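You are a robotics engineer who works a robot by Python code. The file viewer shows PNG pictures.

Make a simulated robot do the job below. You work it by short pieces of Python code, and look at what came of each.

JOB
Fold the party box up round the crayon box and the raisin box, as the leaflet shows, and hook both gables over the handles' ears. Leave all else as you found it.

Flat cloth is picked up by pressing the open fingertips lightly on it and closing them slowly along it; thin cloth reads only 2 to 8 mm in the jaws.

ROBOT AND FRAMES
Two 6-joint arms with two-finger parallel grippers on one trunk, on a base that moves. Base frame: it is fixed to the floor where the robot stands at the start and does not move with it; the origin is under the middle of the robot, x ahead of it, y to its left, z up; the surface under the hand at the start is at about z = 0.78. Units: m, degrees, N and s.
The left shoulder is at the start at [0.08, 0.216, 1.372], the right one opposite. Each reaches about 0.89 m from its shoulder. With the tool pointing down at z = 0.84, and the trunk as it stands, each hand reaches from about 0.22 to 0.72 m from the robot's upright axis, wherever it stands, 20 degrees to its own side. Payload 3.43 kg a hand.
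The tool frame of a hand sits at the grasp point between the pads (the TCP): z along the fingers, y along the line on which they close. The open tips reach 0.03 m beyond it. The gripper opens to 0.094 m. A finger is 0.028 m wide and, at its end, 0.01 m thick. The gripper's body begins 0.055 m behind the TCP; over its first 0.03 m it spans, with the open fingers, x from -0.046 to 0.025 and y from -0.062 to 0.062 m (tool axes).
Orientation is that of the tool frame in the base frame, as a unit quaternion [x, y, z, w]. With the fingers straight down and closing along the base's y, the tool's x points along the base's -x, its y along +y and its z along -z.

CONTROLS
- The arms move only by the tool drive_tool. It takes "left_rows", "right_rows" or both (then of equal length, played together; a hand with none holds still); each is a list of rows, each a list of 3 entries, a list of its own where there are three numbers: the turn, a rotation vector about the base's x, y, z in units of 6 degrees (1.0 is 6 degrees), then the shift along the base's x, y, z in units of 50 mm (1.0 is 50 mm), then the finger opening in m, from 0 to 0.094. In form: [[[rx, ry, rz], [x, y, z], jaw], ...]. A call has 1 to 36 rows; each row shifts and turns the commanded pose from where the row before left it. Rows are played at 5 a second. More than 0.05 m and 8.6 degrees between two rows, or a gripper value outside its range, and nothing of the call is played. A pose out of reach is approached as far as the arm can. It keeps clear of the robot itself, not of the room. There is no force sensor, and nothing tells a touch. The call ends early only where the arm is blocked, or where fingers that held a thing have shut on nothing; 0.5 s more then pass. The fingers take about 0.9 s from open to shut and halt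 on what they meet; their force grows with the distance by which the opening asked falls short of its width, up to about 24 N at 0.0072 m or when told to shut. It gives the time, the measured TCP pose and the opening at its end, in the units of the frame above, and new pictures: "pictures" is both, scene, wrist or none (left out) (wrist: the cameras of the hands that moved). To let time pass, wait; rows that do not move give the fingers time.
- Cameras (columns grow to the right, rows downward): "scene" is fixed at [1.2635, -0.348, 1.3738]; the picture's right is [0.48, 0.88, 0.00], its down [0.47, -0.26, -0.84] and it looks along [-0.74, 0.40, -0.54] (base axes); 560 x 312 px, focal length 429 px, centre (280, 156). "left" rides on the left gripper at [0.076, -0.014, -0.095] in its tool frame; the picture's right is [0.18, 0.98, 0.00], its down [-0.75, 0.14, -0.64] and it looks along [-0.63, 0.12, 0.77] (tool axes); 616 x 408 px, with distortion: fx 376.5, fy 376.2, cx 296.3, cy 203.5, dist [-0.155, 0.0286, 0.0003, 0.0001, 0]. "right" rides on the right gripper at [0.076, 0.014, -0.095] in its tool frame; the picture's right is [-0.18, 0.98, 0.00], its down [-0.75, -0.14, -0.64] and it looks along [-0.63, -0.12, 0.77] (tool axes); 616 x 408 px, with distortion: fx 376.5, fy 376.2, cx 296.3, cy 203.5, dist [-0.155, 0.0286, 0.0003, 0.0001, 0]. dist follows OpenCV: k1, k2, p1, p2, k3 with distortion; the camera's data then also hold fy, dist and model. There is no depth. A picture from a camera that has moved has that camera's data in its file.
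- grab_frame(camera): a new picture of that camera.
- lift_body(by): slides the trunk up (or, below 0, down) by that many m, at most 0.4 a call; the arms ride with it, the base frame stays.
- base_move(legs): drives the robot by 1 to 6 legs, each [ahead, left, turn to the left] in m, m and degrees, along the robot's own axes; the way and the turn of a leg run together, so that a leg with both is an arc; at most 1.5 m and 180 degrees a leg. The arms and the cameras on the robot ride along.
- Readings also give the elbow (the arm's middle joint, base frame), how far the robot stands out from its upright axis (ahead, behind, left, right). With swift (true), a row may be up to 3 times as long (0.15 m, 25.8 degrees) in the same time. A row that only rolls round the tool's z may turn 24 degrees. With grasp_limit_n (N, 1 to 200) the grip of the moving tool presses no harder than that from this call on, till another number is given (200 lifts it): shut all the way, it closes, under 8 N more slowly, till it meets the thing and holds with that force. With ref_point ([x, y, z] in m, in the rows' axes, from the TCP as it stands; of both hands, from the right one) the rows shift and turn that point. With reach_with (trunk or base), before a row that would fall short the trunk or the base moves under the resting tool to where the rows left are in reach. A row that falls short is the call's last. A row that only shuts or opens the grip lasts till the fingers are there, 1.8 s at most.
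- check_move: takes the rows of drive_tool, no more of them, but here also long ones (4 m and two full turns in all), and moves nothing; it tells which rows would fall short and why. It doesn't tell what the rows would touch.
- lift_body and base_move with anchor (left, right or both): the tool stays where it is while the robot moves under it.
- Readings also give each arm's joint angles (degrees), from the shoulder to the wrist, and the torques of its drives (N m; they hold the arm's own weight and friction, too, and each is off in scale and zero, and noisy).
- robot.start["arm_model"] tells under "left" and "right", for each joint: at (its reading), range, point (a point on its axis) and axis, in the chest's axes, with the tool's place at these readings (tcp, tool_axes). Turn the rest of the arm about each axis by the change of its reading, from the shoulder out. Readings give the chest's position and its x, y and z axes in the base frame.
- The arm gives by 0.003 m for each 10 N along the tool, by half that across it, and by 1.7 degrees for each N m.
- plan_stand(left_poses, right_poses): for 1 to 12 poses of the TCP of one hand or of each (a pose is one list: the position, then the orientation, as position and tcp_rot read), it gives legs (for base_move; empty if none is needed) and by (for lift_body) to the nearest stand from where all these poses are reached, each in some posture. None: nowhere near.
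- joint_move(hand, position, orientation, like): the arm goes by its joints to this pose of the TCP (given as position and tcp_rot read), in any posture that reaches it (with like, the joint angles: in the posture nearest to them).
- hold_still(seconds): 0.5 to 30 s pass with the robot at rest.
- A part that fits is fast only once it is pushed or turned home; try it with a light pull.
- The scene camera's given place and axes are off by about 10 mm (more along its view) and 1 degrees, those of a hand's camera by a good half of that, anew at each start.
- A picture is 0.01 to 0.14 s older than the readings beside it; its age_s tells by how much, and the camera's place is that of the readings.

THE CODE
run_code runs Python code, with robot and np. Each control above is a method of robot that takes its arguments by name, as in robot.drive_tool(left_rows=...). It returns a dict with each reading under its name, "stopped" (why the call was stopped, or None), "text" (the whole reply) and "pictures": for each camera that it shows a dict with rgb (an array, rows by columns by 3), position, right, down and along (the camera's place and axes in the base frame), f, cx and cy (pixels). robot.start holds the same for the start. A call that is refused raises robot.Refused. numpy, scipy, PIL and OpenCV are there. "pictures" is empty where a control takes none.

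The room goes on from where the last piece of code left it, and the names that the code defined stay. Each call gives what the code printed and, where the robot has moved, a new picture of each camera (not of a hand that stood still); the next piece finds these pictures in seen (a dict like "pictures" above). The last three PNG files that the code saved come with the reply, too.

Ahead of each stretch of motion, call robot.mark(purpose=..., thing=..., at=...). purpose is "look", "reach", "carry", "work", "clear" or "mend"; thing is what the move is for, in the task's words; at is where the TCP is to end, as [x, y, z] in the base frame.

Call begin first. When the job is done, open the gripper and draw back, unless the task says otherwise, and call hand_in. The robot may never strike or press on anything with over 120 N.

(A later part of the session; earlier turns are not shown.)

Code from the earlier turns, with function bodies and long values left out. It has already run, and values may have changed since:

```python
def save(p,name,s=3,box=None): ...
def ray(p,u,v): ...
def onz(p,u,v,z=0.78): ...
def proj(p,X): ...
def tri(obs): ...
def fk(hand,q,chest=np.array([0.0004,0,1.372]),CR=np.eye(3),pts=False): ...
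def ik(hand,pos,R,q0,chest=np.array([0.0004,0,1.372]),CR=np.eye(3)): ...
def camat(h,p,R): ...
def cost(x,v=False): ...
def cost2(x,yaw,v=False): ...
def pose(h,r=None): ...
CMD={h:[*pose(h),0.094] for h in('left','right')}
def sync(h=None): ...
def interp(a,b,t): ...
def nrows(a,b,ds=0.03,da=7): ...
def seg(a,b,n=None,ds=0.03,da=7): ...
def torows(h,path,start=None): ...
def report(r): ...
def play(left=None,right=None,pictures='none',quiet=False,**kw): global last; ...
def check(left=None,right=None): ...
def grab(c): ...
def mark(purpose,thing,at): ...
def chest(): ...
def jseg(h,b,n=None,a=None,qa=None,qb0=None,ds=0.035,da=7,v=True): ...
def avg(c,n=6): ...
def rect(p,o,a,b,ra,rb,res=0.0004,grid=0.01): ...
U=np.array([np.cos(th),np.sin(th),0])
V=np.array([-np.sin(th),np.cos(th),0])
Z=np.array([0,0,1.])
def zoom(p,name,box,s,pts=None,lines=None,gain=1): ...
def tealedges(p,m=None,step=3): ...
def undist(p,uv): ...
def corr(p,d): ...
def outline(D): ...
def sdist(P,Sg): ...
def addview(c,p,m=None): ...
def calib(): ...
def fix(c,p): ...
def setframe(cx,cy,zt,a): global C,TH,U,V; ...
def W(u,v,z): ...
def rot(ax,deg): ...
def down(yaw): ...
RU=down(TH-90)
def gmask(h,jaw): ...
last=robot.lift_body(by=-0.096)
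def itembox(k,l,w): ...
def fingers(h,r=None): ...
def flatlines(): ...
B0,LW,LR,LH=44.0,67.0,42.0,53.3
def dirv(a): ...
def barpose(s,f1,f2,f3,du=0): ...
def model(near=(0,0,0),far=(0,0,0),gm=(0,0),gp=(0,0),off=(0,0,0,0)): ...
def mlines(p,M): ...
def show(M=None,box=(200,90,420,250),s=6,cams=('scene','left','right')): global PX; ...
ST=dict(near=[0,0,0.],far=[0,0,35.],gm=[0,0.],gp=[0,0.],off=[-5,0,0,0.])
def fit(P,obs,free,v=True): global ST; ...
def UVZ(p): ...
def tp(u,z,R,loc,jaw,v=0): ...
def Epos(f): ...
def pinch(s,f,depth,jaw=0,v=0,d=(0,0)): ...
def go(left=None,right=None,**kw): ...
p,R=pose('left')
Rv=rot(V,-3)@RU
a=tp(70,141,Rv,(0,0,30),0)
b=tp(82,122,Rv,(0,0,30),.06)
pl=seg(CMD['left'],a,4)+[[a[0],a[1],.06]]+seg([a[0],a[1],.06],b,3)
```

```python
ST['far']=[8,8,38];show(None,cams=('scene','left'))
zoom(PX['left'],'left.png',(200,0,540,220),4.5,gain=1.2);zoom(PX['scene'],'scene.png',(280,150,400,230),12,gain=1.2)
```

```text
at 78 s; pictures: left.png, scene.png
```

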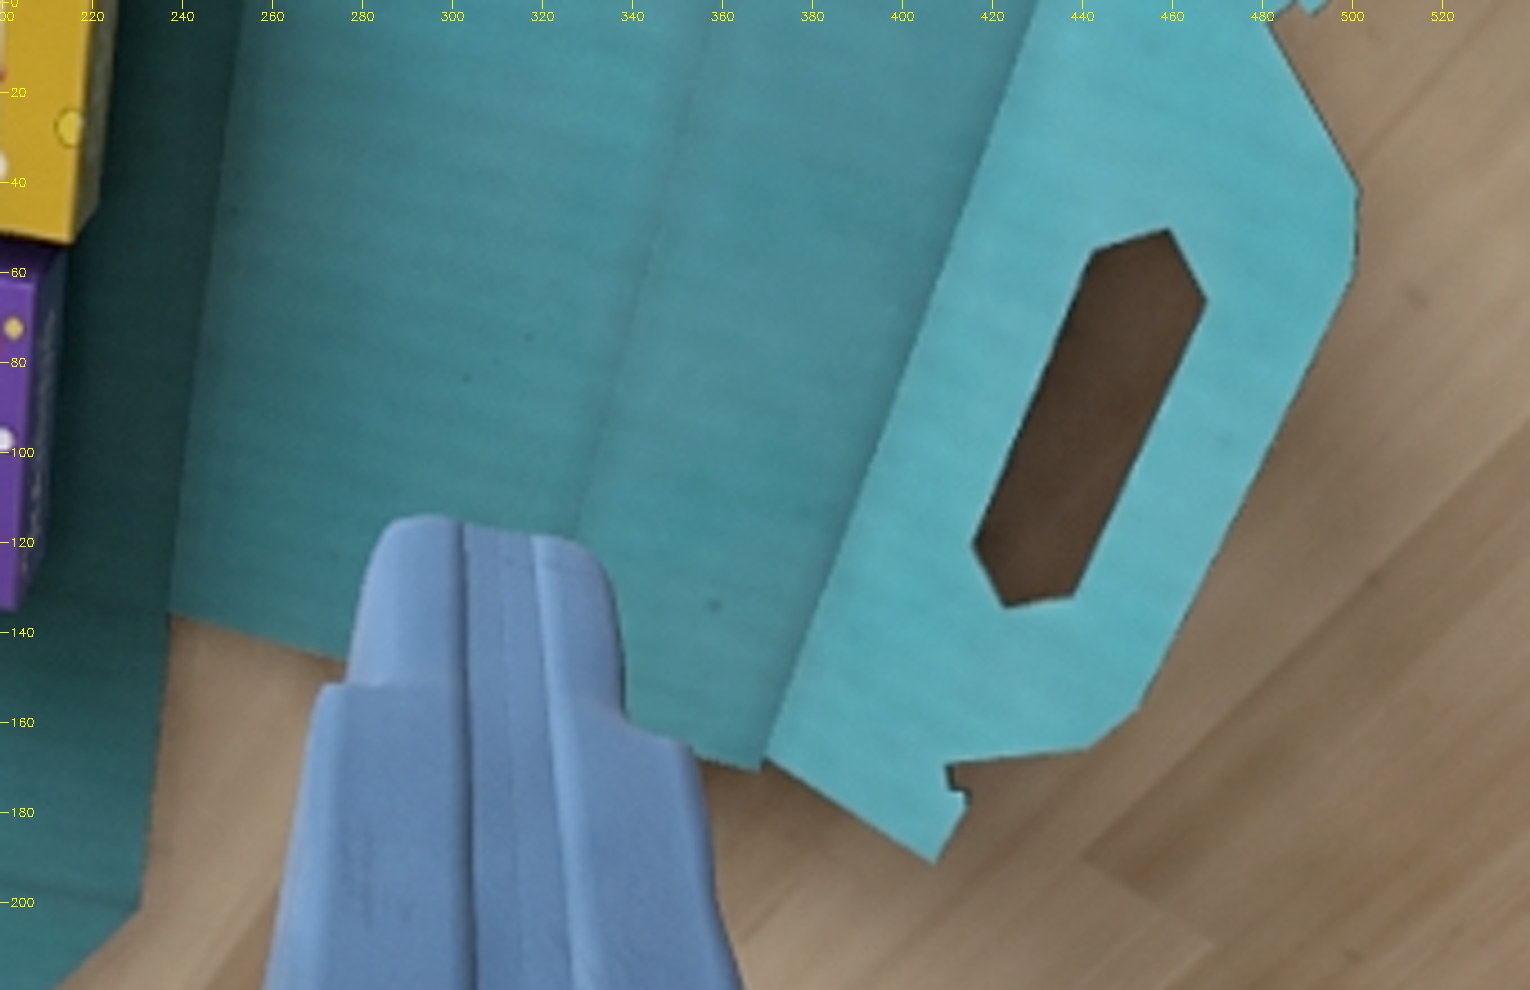

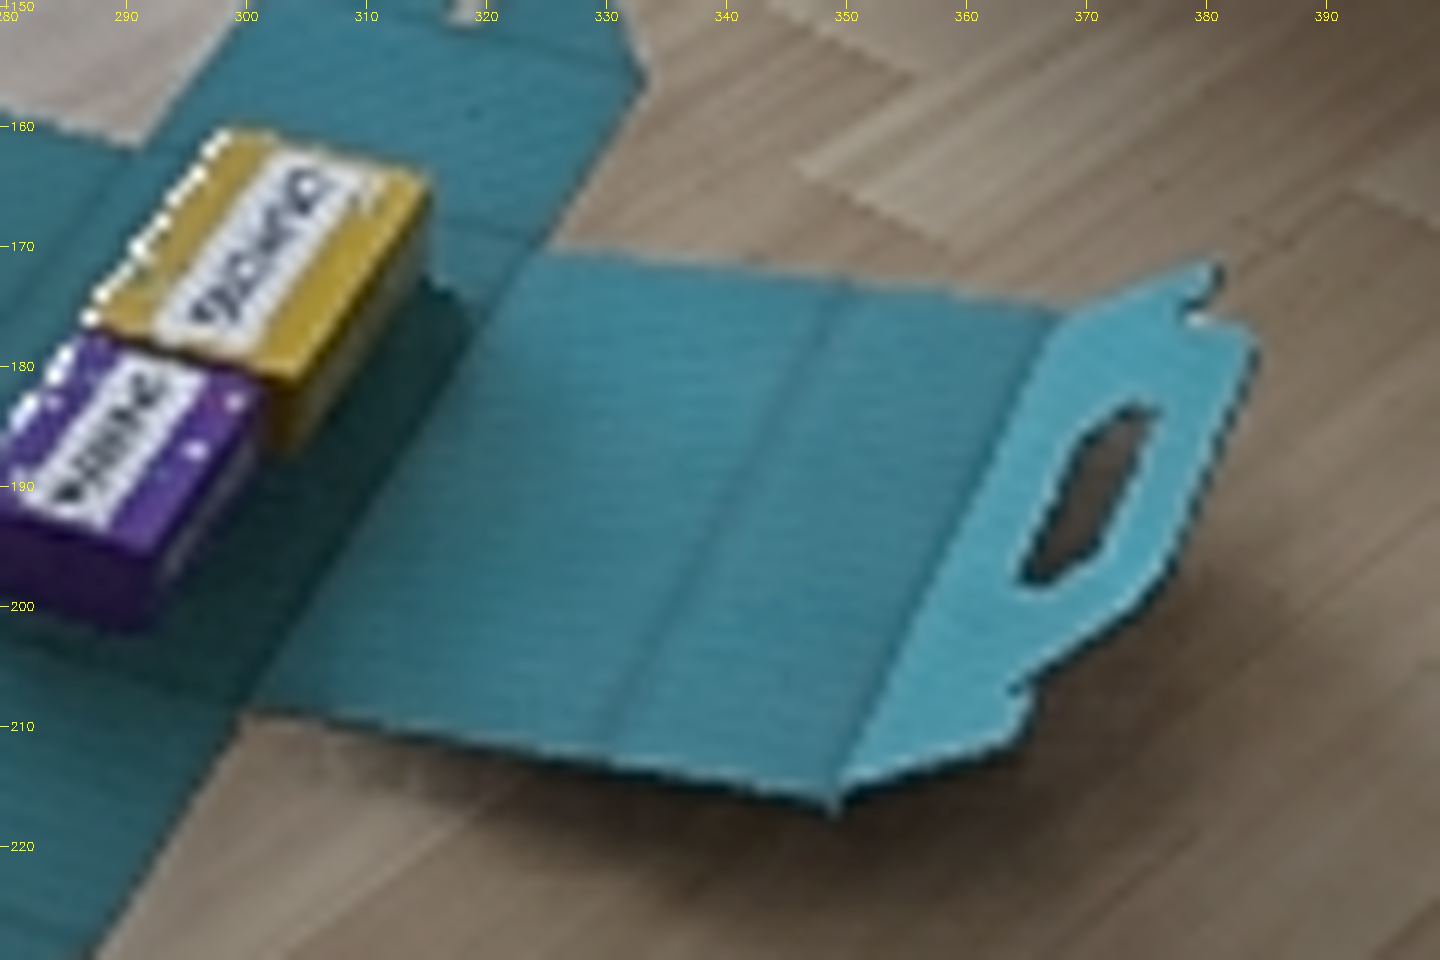

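```python
fit(PX,[('scene','fr',2,(349,216)),('scene','fh',12,(364,211.3)),('scene','fh',1,(380.8,171)),('left','fo',1,(459,50.3)),('left','fo',4,(423,134.5)),('left','fh',6,(500,60)),('left','fh',12,(407,191.3)),('left','fr',2,(368.4,171)),('left','base',1,(237.3,136))],['far'])
print(Epos(ST['far'])+[-6.6,0])
ch,CR=chest()
for tilt in(15,20,25,30,35):
    for u,z in((185,25),(165,55),(140,80),(110,100)):
        p=tp(u,z,rot(V,tilt)@RU,(0,0,30),0);q,e=ik('left',p[0],p[1],last['left_joint angles'],ch,CR);print(tilt,u,z,q.round(0),round(e,3))
```

```text
{'near': [1.2, -2.9, 2.7], 'far': [13.2, 3.7, 38.7], 'gm': [0.0, 0.0], 'gp': [0.0, 0.0], 'off': [-6.6, 0.0, 0.0, 0.3]}
[0.9 1.7 1.  1.4 0.1 1.1 1.5 0.6 1.1]
[186.1404  52.1057]
15 185 25 [  3.  43.   0.  30.   9. -85. -56.] 0.0
15 165 55 [  1.  35.   0.  51.   9. -98. -53.] 0.0
15 140 80 [  -0.   30.    0.   64.   10. -105.  -50.] 0.0
15 110 100 [  -2.   25.    0.   75.   10. -111.  -47.] 0.0
20 185 25 [  4.  51.   0.  12.  11. -79. -59.] 0.031
20 165 55 [  3.  40.   0.  41.  12. -97. -55.] 0.0
20 140 80 [   1.   33.    0.   57.   12. -106.  -51.] 0.0
20 110 100 [  -1.   28.    0.   69.   13. -112.  -48.] 0.0
25 185 25 [  5.  51.   0.  12.  13. -82. -60.] 0.093
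25 165 55 [  4.  47.   0.  24.  14. -93. -58.] 0.0
25 140 80 [   2.   37.    0.   49.   15. -106.  -53.] 0.0
25 110 100 [   0.   31.    0.   63.   16. -113.  -48.] 0.0
30 185 25 [  6.  51.   0.  12.  15. -83. -61.] 0.156
30 165 55 [  5.  53.   0.  12.  16. -89. -60.] 0.05
30 140 80 [   3.   42.    0.   38.   17. -105.  -55.] 0.0
30 110 100 [   1.   34.    0.   56.   19. -114.  -50.] 0.0
35 185 25 [  6.  51.   0.  12.  17. -85. -62.] 0.219
35 165 55 [  5.  53.   0.  12.  18. -91. -61.] 0.113
35 140 80 [  4.  54.   0.  12.  19. -96. -59.] 0.005
35 110 100 [   3.   38.    0.   47.   21. -113.  -51.] 0.0
at 78 s; pictures: none, as the robot has not moved
```

```python
R15=rot(V,15)@RU
a=tp(187,80,R15,(0,15,12),.036,v=36);b=tp(187,52,R15,(0,11,11),.036,v=36)
mark('mend','party box far handle',b[0])
pl=jseg('left',a)+seg(a,b,3)
for p in pl:p[2]=.036
go(left=pl)
show(model(**ST),cams=('scene','left'))
```

```text
left q [   5.   30.    0.   61.    8. -103.  -56.] ikerr 0.0
t 80.2 stopped None
left [0.7022 0.2104 0.844 ] err mm [ 0.7 -0.2 -1.3] deg 0.5 jaw 0.0363 [5.0, 31.9, 0.0, 52.4, 8.1, -96.5, -57.1] [-0.4, 15.96, -0.74, 6.93, 0.02, -0.58, 0.03]
right [ 0.4206 -0.0526  0.8104] err mm [0.4 0.  0. ] deg 0.3 jaw 0.0151 [-40.5, -12.3, 0.0, 104.9, 0.0, -92.5, 92.5] [-0.33, 5.28, 1.26, 5.68, -0.1, 0.15, 0.04]
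at 80 s; pictures: scene, left, scene.png, left.png
```

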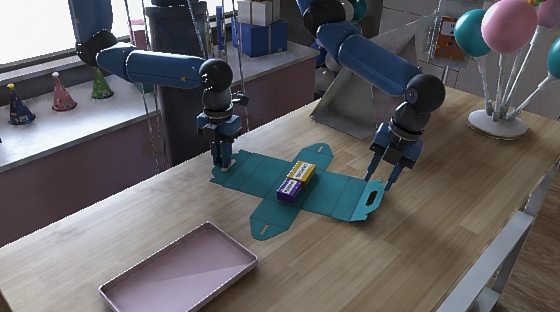

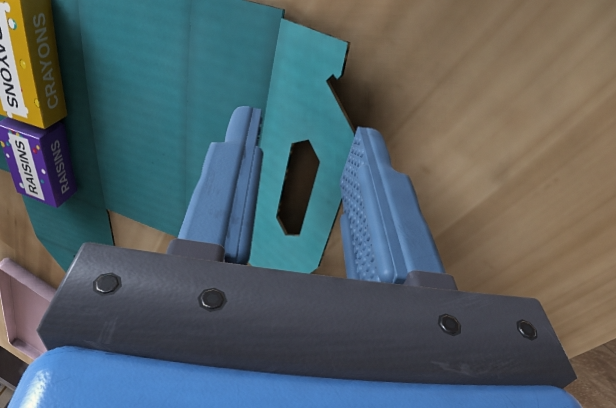

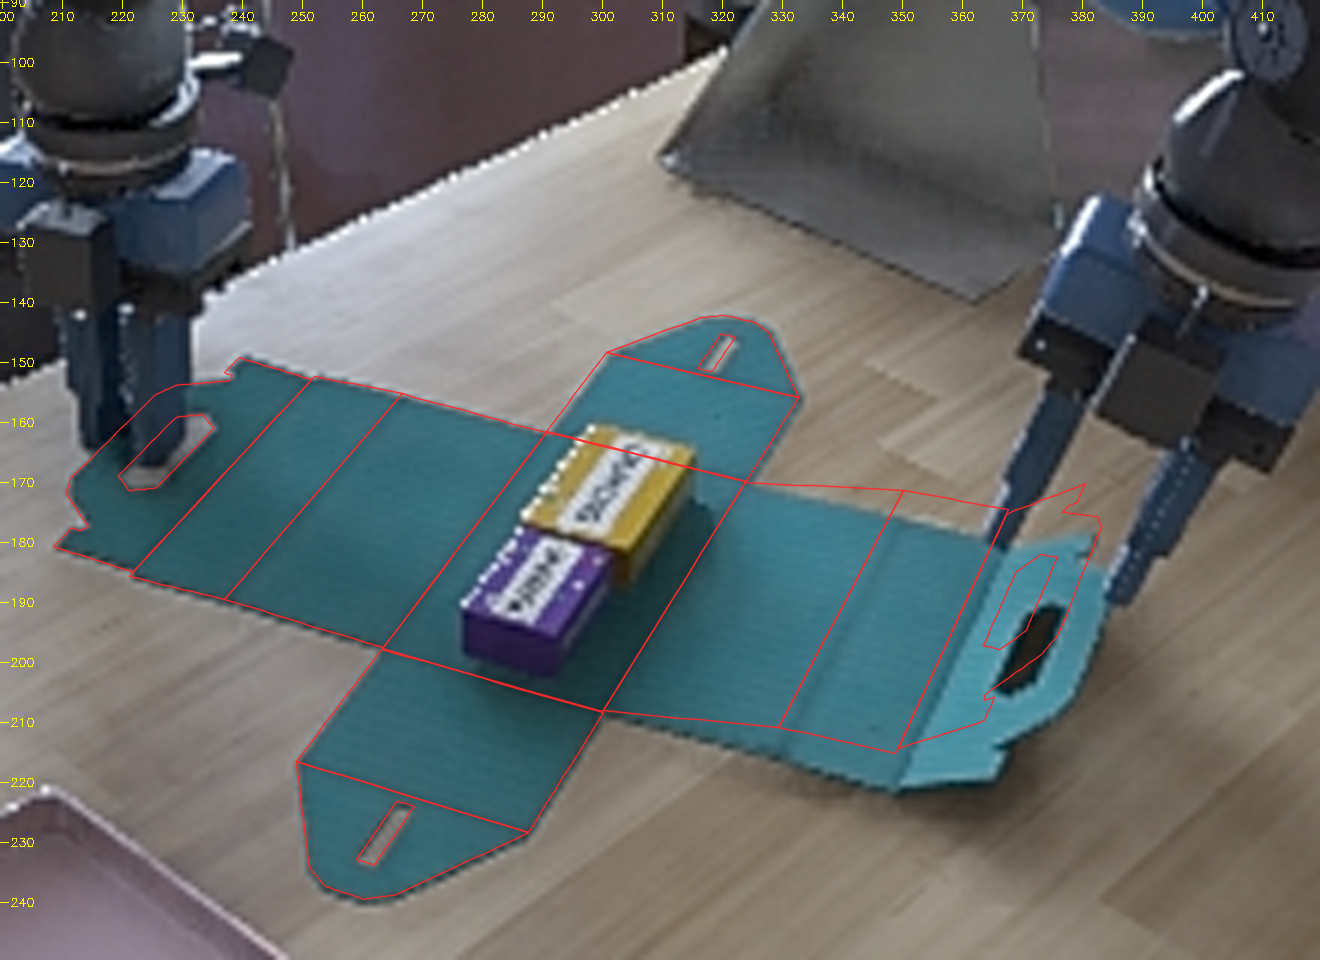

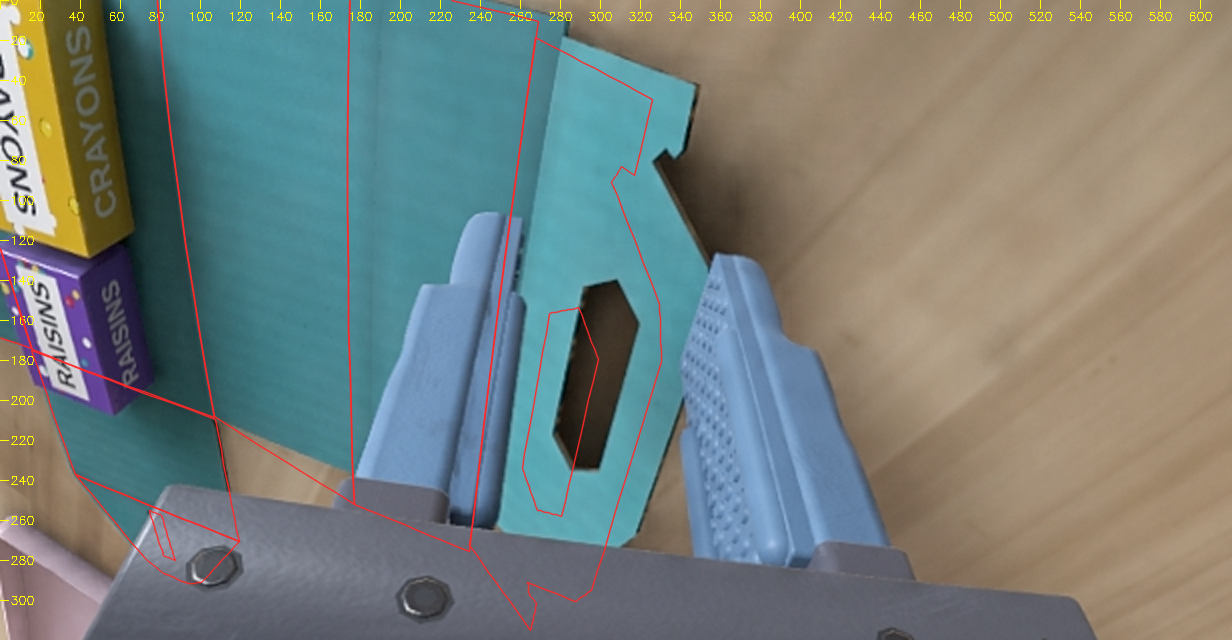

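```python
b=[CMD['left'][0]+U*.012-Z*.002,R15,.036]
mark('mend','party box far handle',b[0])
go(left=[[CMD['left'][0]+U*.008+Z*.002,R15,.036],b])
show(model(**ST),cams=('scene','left'))
```

```text
t 80.9 stopped None
left [0.7104 0.219  0.8435] err mm [-0.5  1.   0.2] deg 0.5 jaw 0.0361 [5.7, 34.4, 0.0, 47.6, 8.0, -94.5, -58.1] [-0.4, 17.05, -0.1, 6.9, 0.02, -0.3, 0.01]
right [ 0.4206 -0.0526  0.8104] err mm [0.4 0.  0. ] deg 0.3 jaw 0.0151 [-40.5, -12.3, 0.0, 104.8, 0.0, -92.6, 92.6] [0.33, 5.26, 1.35, 5.88, 0.08, 0.16, -0.06]
at 81 s; pictures: scene, left, scene.png, left.png
```

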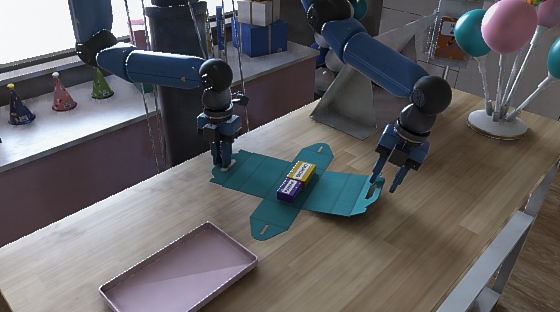

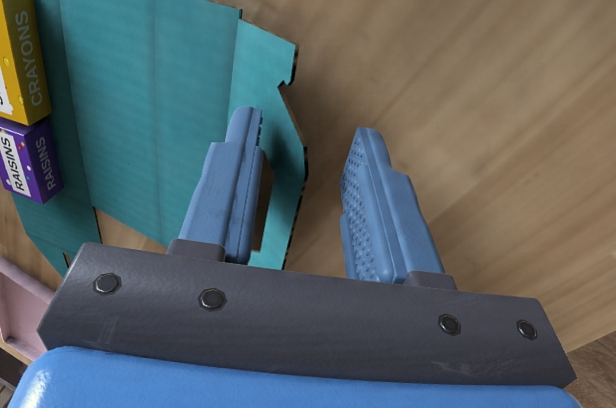

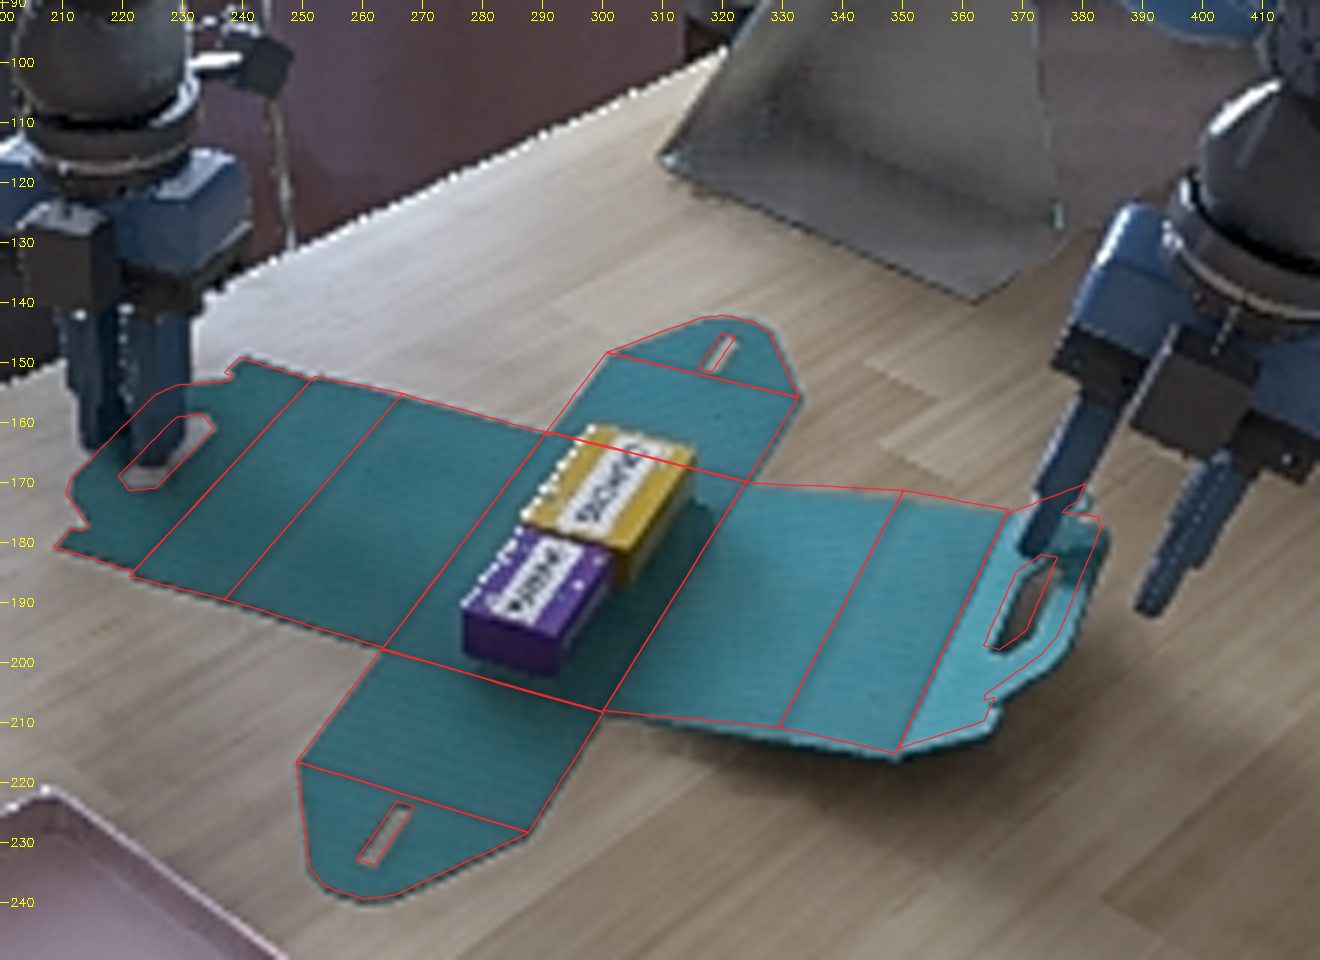

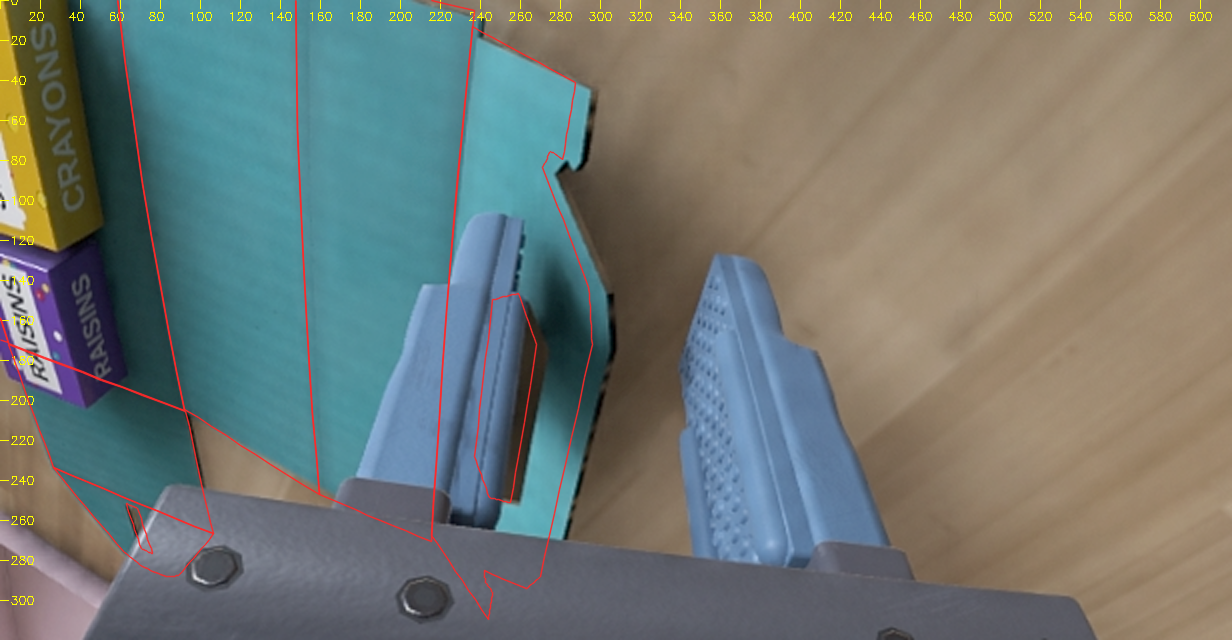

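```python
pl=[tp(189,48,R15,(0,10,13),.036,v=36),tp(189,48,R15,(0,18,8),.036,v=36)]
for (u,z,j) in((181,59,.036),(171,69,.030),(160,79,.022),(149,87,.014)): pl.append(tp(u,z,R15,(0,j*500,8),j,v=36))
pl+= [tp(143,91,R15,(0,0,8),0,v=36)]*2
mark('work','party box far long side',pl[-1][0])
go(left=pl,grasp_limit_n=15)
ST['far']=[8,50,75];show(model(**ST),cams=('scene','left'))
```

```text
t 83.1 stopped None
left [0.6748 0.1901 0.8794] err mm [0.3 0.5 0.9] deg 0.4 jaw 0.0057 [2.9, 25.2, 0.0, 69.6, 9.1, -106.7, -53.3] [-0.93, 14.98, -0.31, 6.28, 0.42, -0.45, 0.03]
right [ 0.4204 -0.0527  0.8104] err mm [ 0.2 -0.1  0. ] deg 0.1 jaw 0.0151 [-40.5, -12.3, 0.0, 104.8, 0.0, -92.6, 92.6] [0.2, 5.41, 1.33, 6.04, 0.12, 0.27, -0.1]
at 83 s; pictures: scene, left, scene.png, left.png
```

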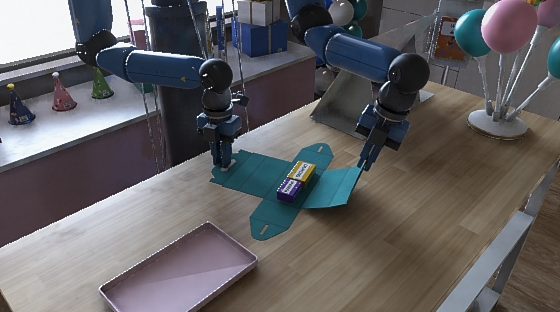

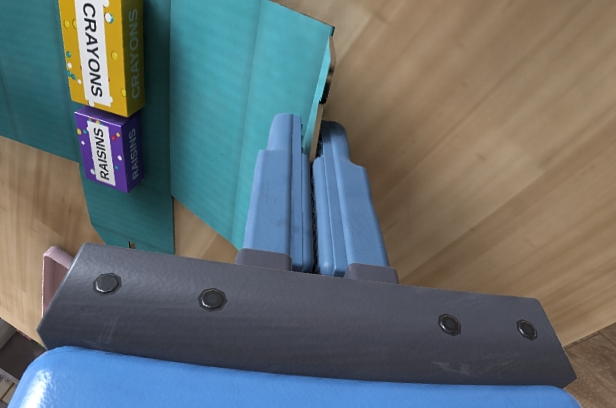

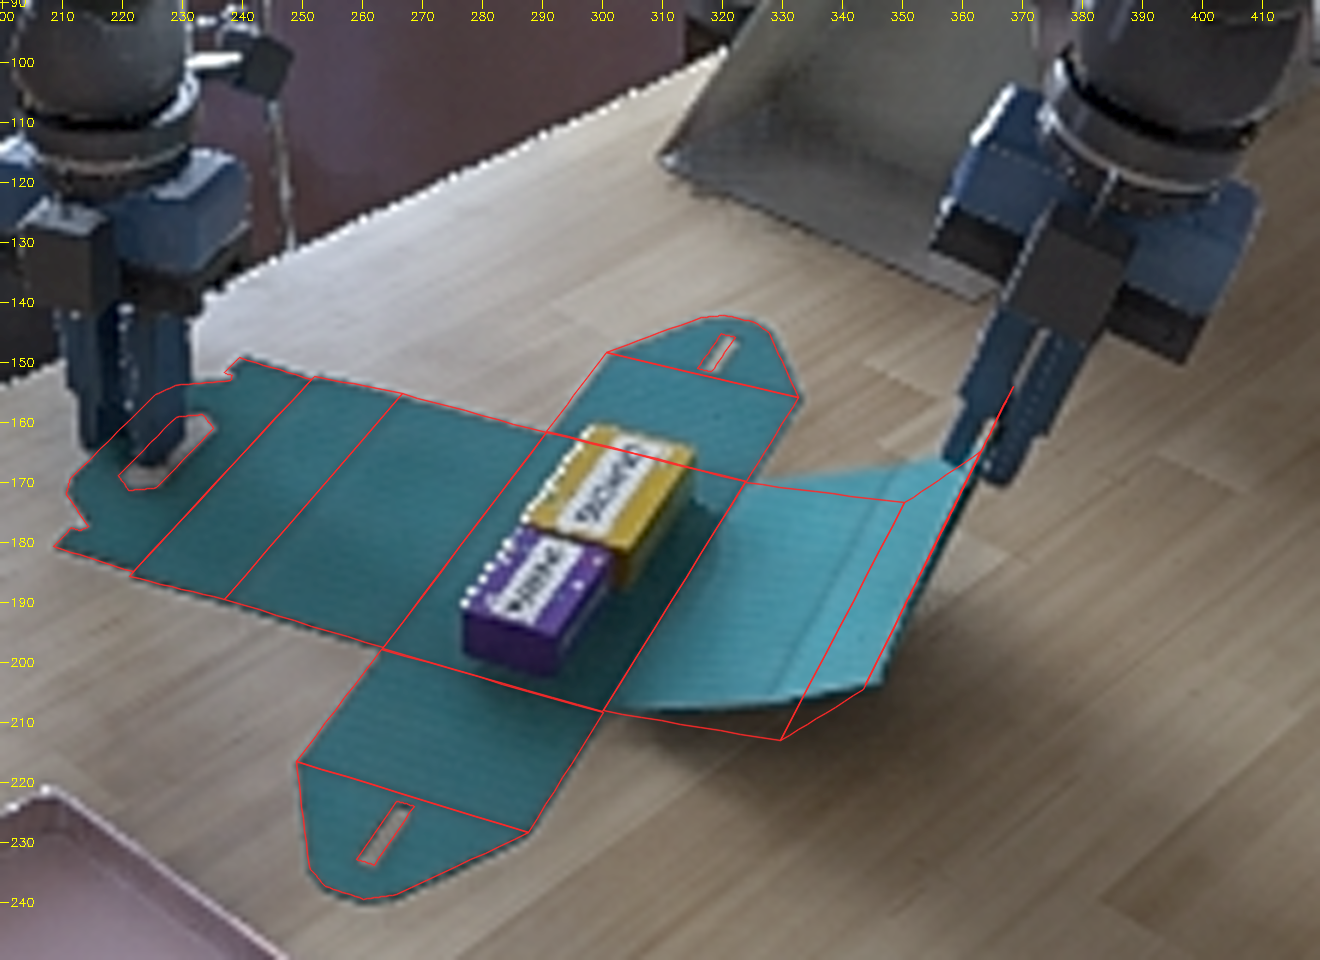

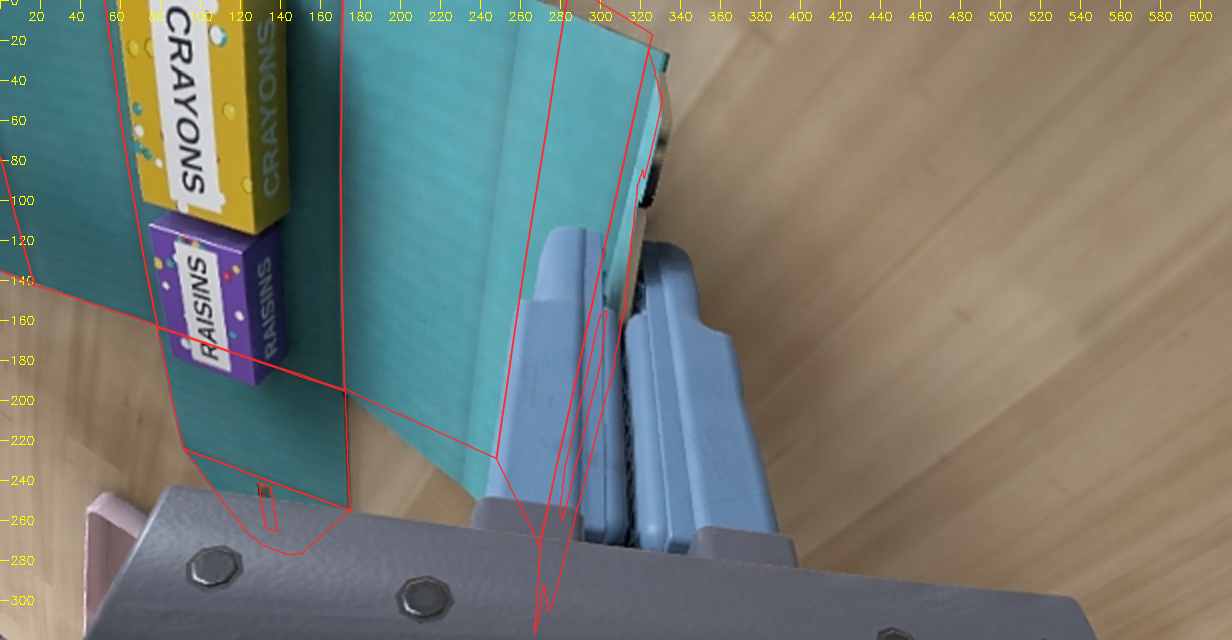

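```python
r=robot.grab_frame(camera='left');print({k:v for k,v in r.items() if k!='pictures'})
show(None,cams=('scene','left'))
zoom(PX['left'],'left.png',(230,0,410,290),4.5,gain=1.4)
fit(PX,[('scene','fw',2,(328,206.8)),('scene','fr',2,(346.3,203.5)),('left','fr',1,(334,27))],['far'])
p,R=pose('left');M=model(**ST);print([(R.T@(x-p)*1000).round(1) for x in M['fr'][1:3]])
```

```text
{'stopped': None, 'text': 'taken', 'taken': ''}
{'near': [1.2, -2.9, 2.7], 'far': [22.2, 31.3, 75.0], 'gm': [0.0, 0.0], 'gp': [0.0, 0.0], 'off': [-6.6, 0.0, 0.0, 0.3]}
[0.3 0.8 5. ]
[array([44.3,  2.8, 52.4]), array([-114.7,    4.1,   53.1])]
at 83 s; pictures: scene.png, left.png
```

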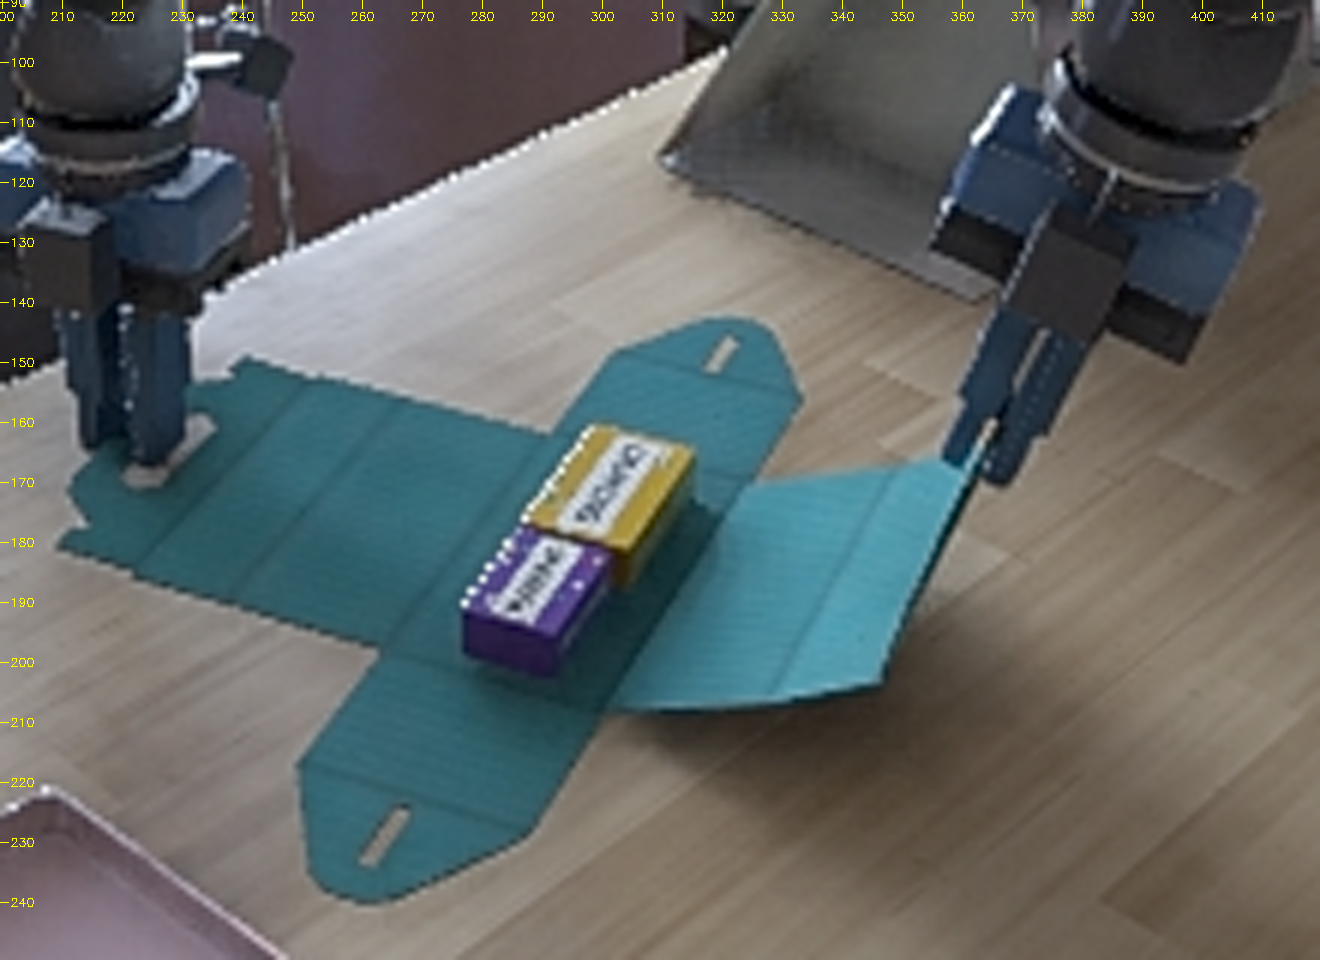

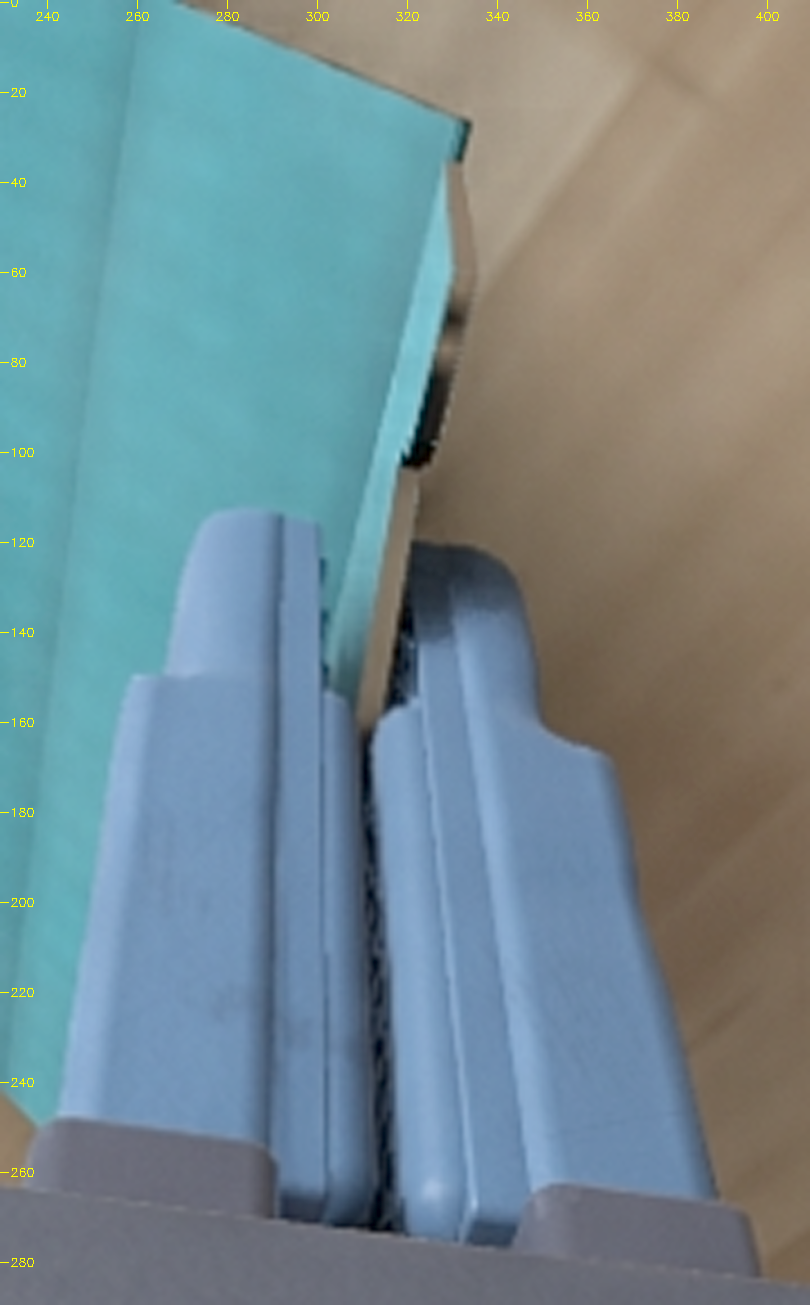

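```python
DEP=30.6
F=[(20,45,76),(20,62,78),(22,80,81),(27,98,84),(35,115,87),(45,131,89),(56,146,90),(68,158,90),(79,169,90),(90,180,90)]
pl=[pinch(1,f,DEP,v=36,d=(-2,0)) for f in F];print([UVZ(p[0]).round(0) for p in [CMD['left']]+pl])
mark('work','party box far long side',pl[-1][0])
go(left=pl,grasp_limit_n=24)
ST['far']=list(F[-1]);show(model(**ST))
```

```text
[array([145.,  36.,  99.]), array([141.,  36., 105.]), array([129.,  36., 112.]), array([113.,  36., 119.]), array([ 95.,  36., 125.]), array([ 75.,  36., 130.]), array([ 56.,  36., 133.]), array([ 38.,  36., 133.]), array([ 22.,  36., 131.]), array([  7.,  36., 127.]), array([ -7.,  36., 120.])]
t 85.5 stopped None
left [0.555  0.096  0.9033] err mm [ 0.1 -0.4  3. ] deg 0.4 jaw 0.0051 [-16.4, 1.6, 0.0, 107.5, -0.2, -108.8, -36.0] [0.2, 6.83, -0.08, 6.19, 0.01, -0.47, 0.06]
right [ 0.4188 -0.0541  0.8095] err mm [-1.4 -1.5 -0.9] deg 0.2 jaw 0.0151 [-40.5, -12.3, 0.0, 104.8, 0.0, -92.7, 92.6] [-0.16, 6.25, 1.12, 6.44, -0.07, 0.74, 0.05]
at 86 s; pictures: scene, left, scene.png, left.png, right.png
```

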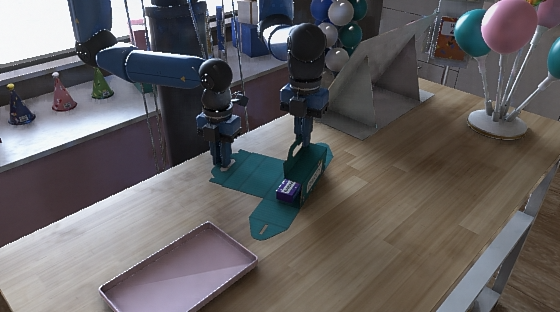

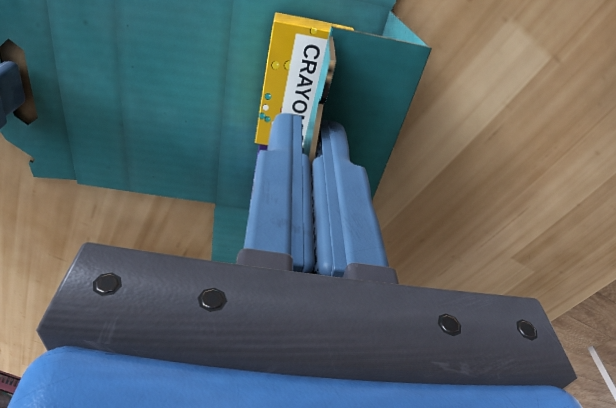

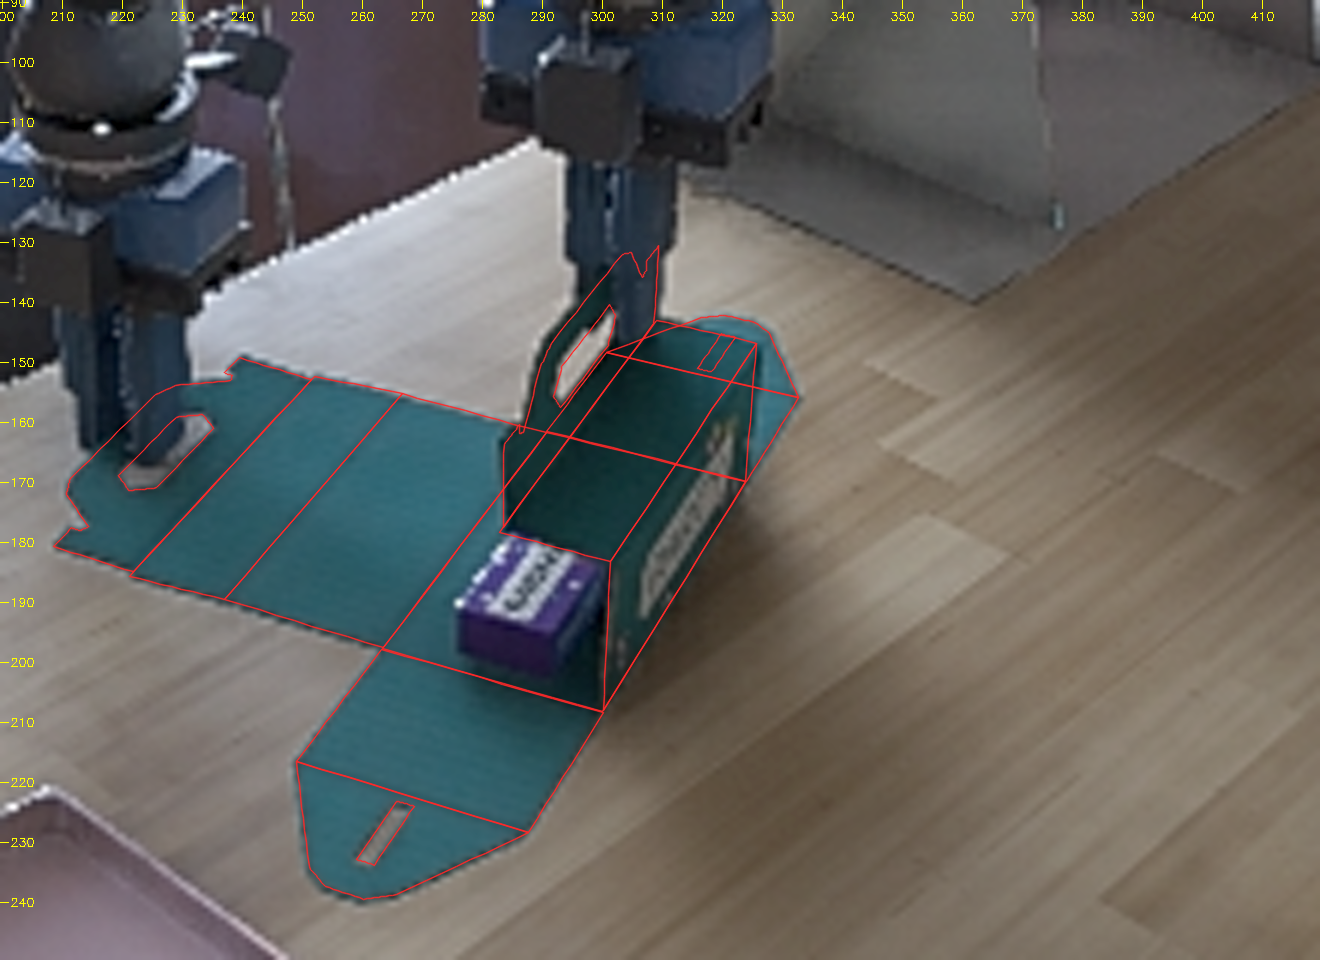

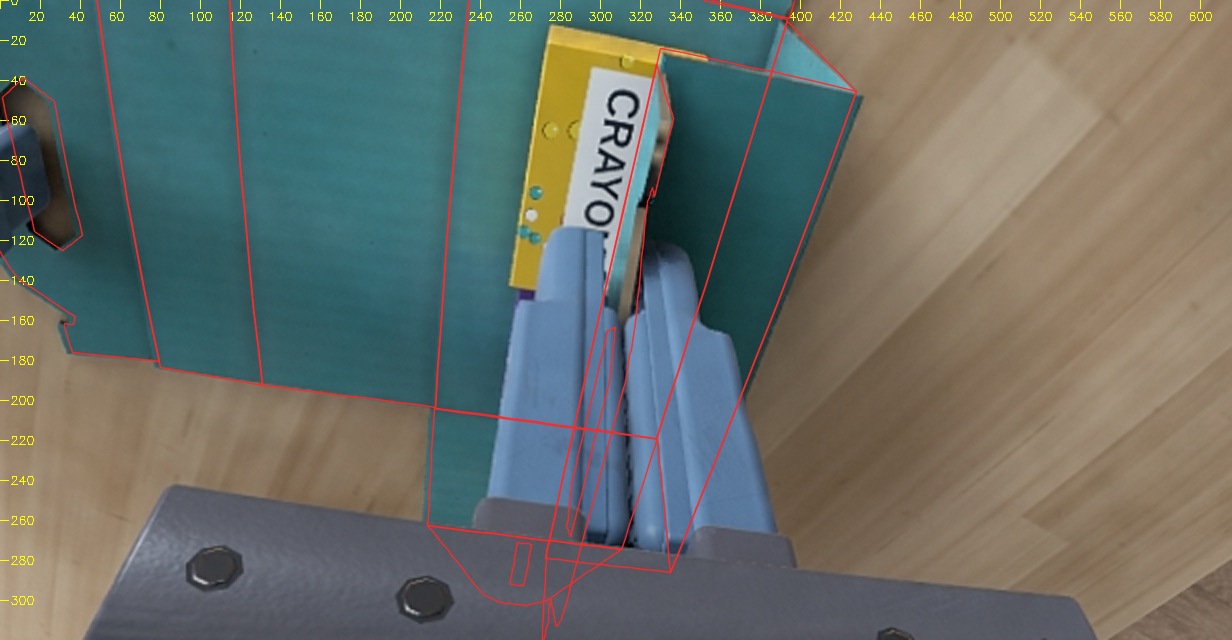

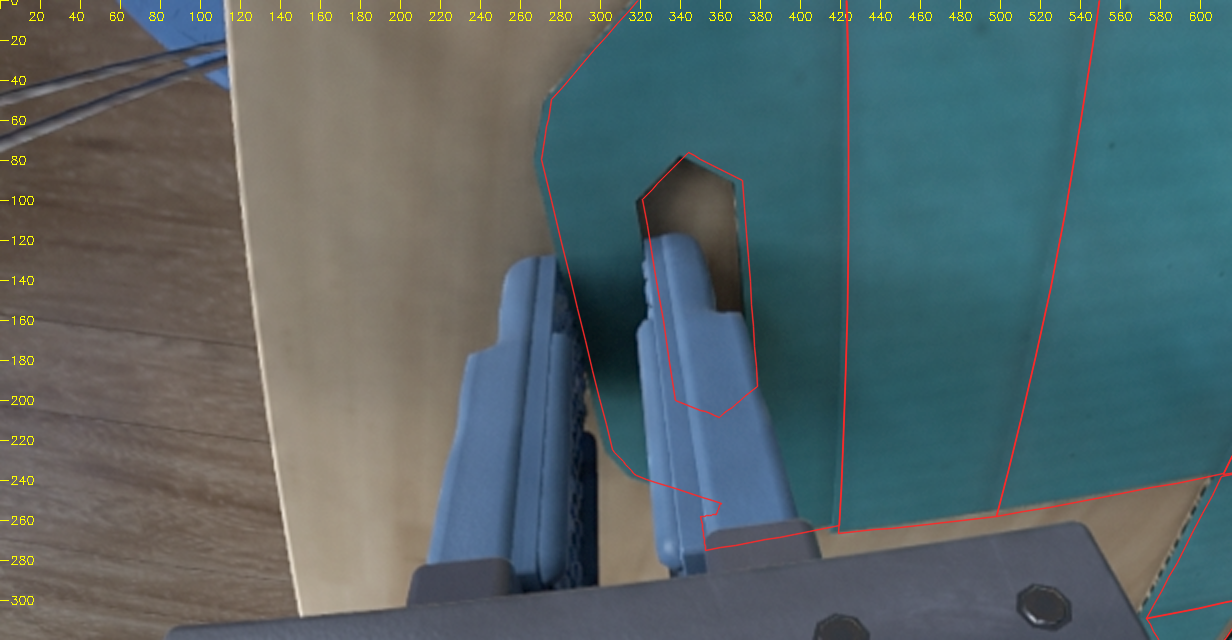

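```python
print(UVZ(CMD['right'][0]))
def bar2(f,du=0):
    q=np.array([B0,0])+LW*dirv(f[0])+LR*dirv(f[1])+45.3*dirv(f[2])+30*dirv(f[2]+90)
    return [W(-q[0]-6.3+du,0.5,q[1]+.5),rot(V,f[2])@RU,0]
lb=[CMD['left'][0]+U*.006+Z*.003,RU,0]
F=[((0,0,0),0),((.5,8,1),0.3),((1.5,18,2.5),1),((3,30,4),2),((4.5,44,5),3),((6,59,5),4),((7.5,75,5),4),((9,90,5),4)]
pr=[bar2(f,d) for f,d in F]
mark('work','party box near long side',pr[-1][0])
go(left=[lb],quiet=True)
go(right=pr[1:],grasp_limit_n=10)
ST['near']=[9,90,5];ST['off'][0]=-3;show(model(**ST))
```

```text
[-204.4427    1.3654   30.6   ]
t 88.0 stopped None
left [0.5603 0.1005 0.9043] err mm [0.7 0.4 1. ] deg 0.4 jaw 0.0051 [-15.6, 2.2, 0.0, 107.1, -0.3, -109.0, -36.7] [-0.38, 8.22, -0.05, 6.67, 0.0, -0.26, 0.0]
right [ 0.4604 -0.0242  0.8676] err mm [ 0.7 -1.3  1. ] deg 0.2 jaw 0.0114 [-39.8, -1.4, 0.0, 104.2, 0.1, -107.9, 91.8] [0.0, 8.23, 1.2, 6.27, -0.1, 0.07, 0.03]
at 89 s; pictures: scene, right, left, scene.png, left.png, right.png
```

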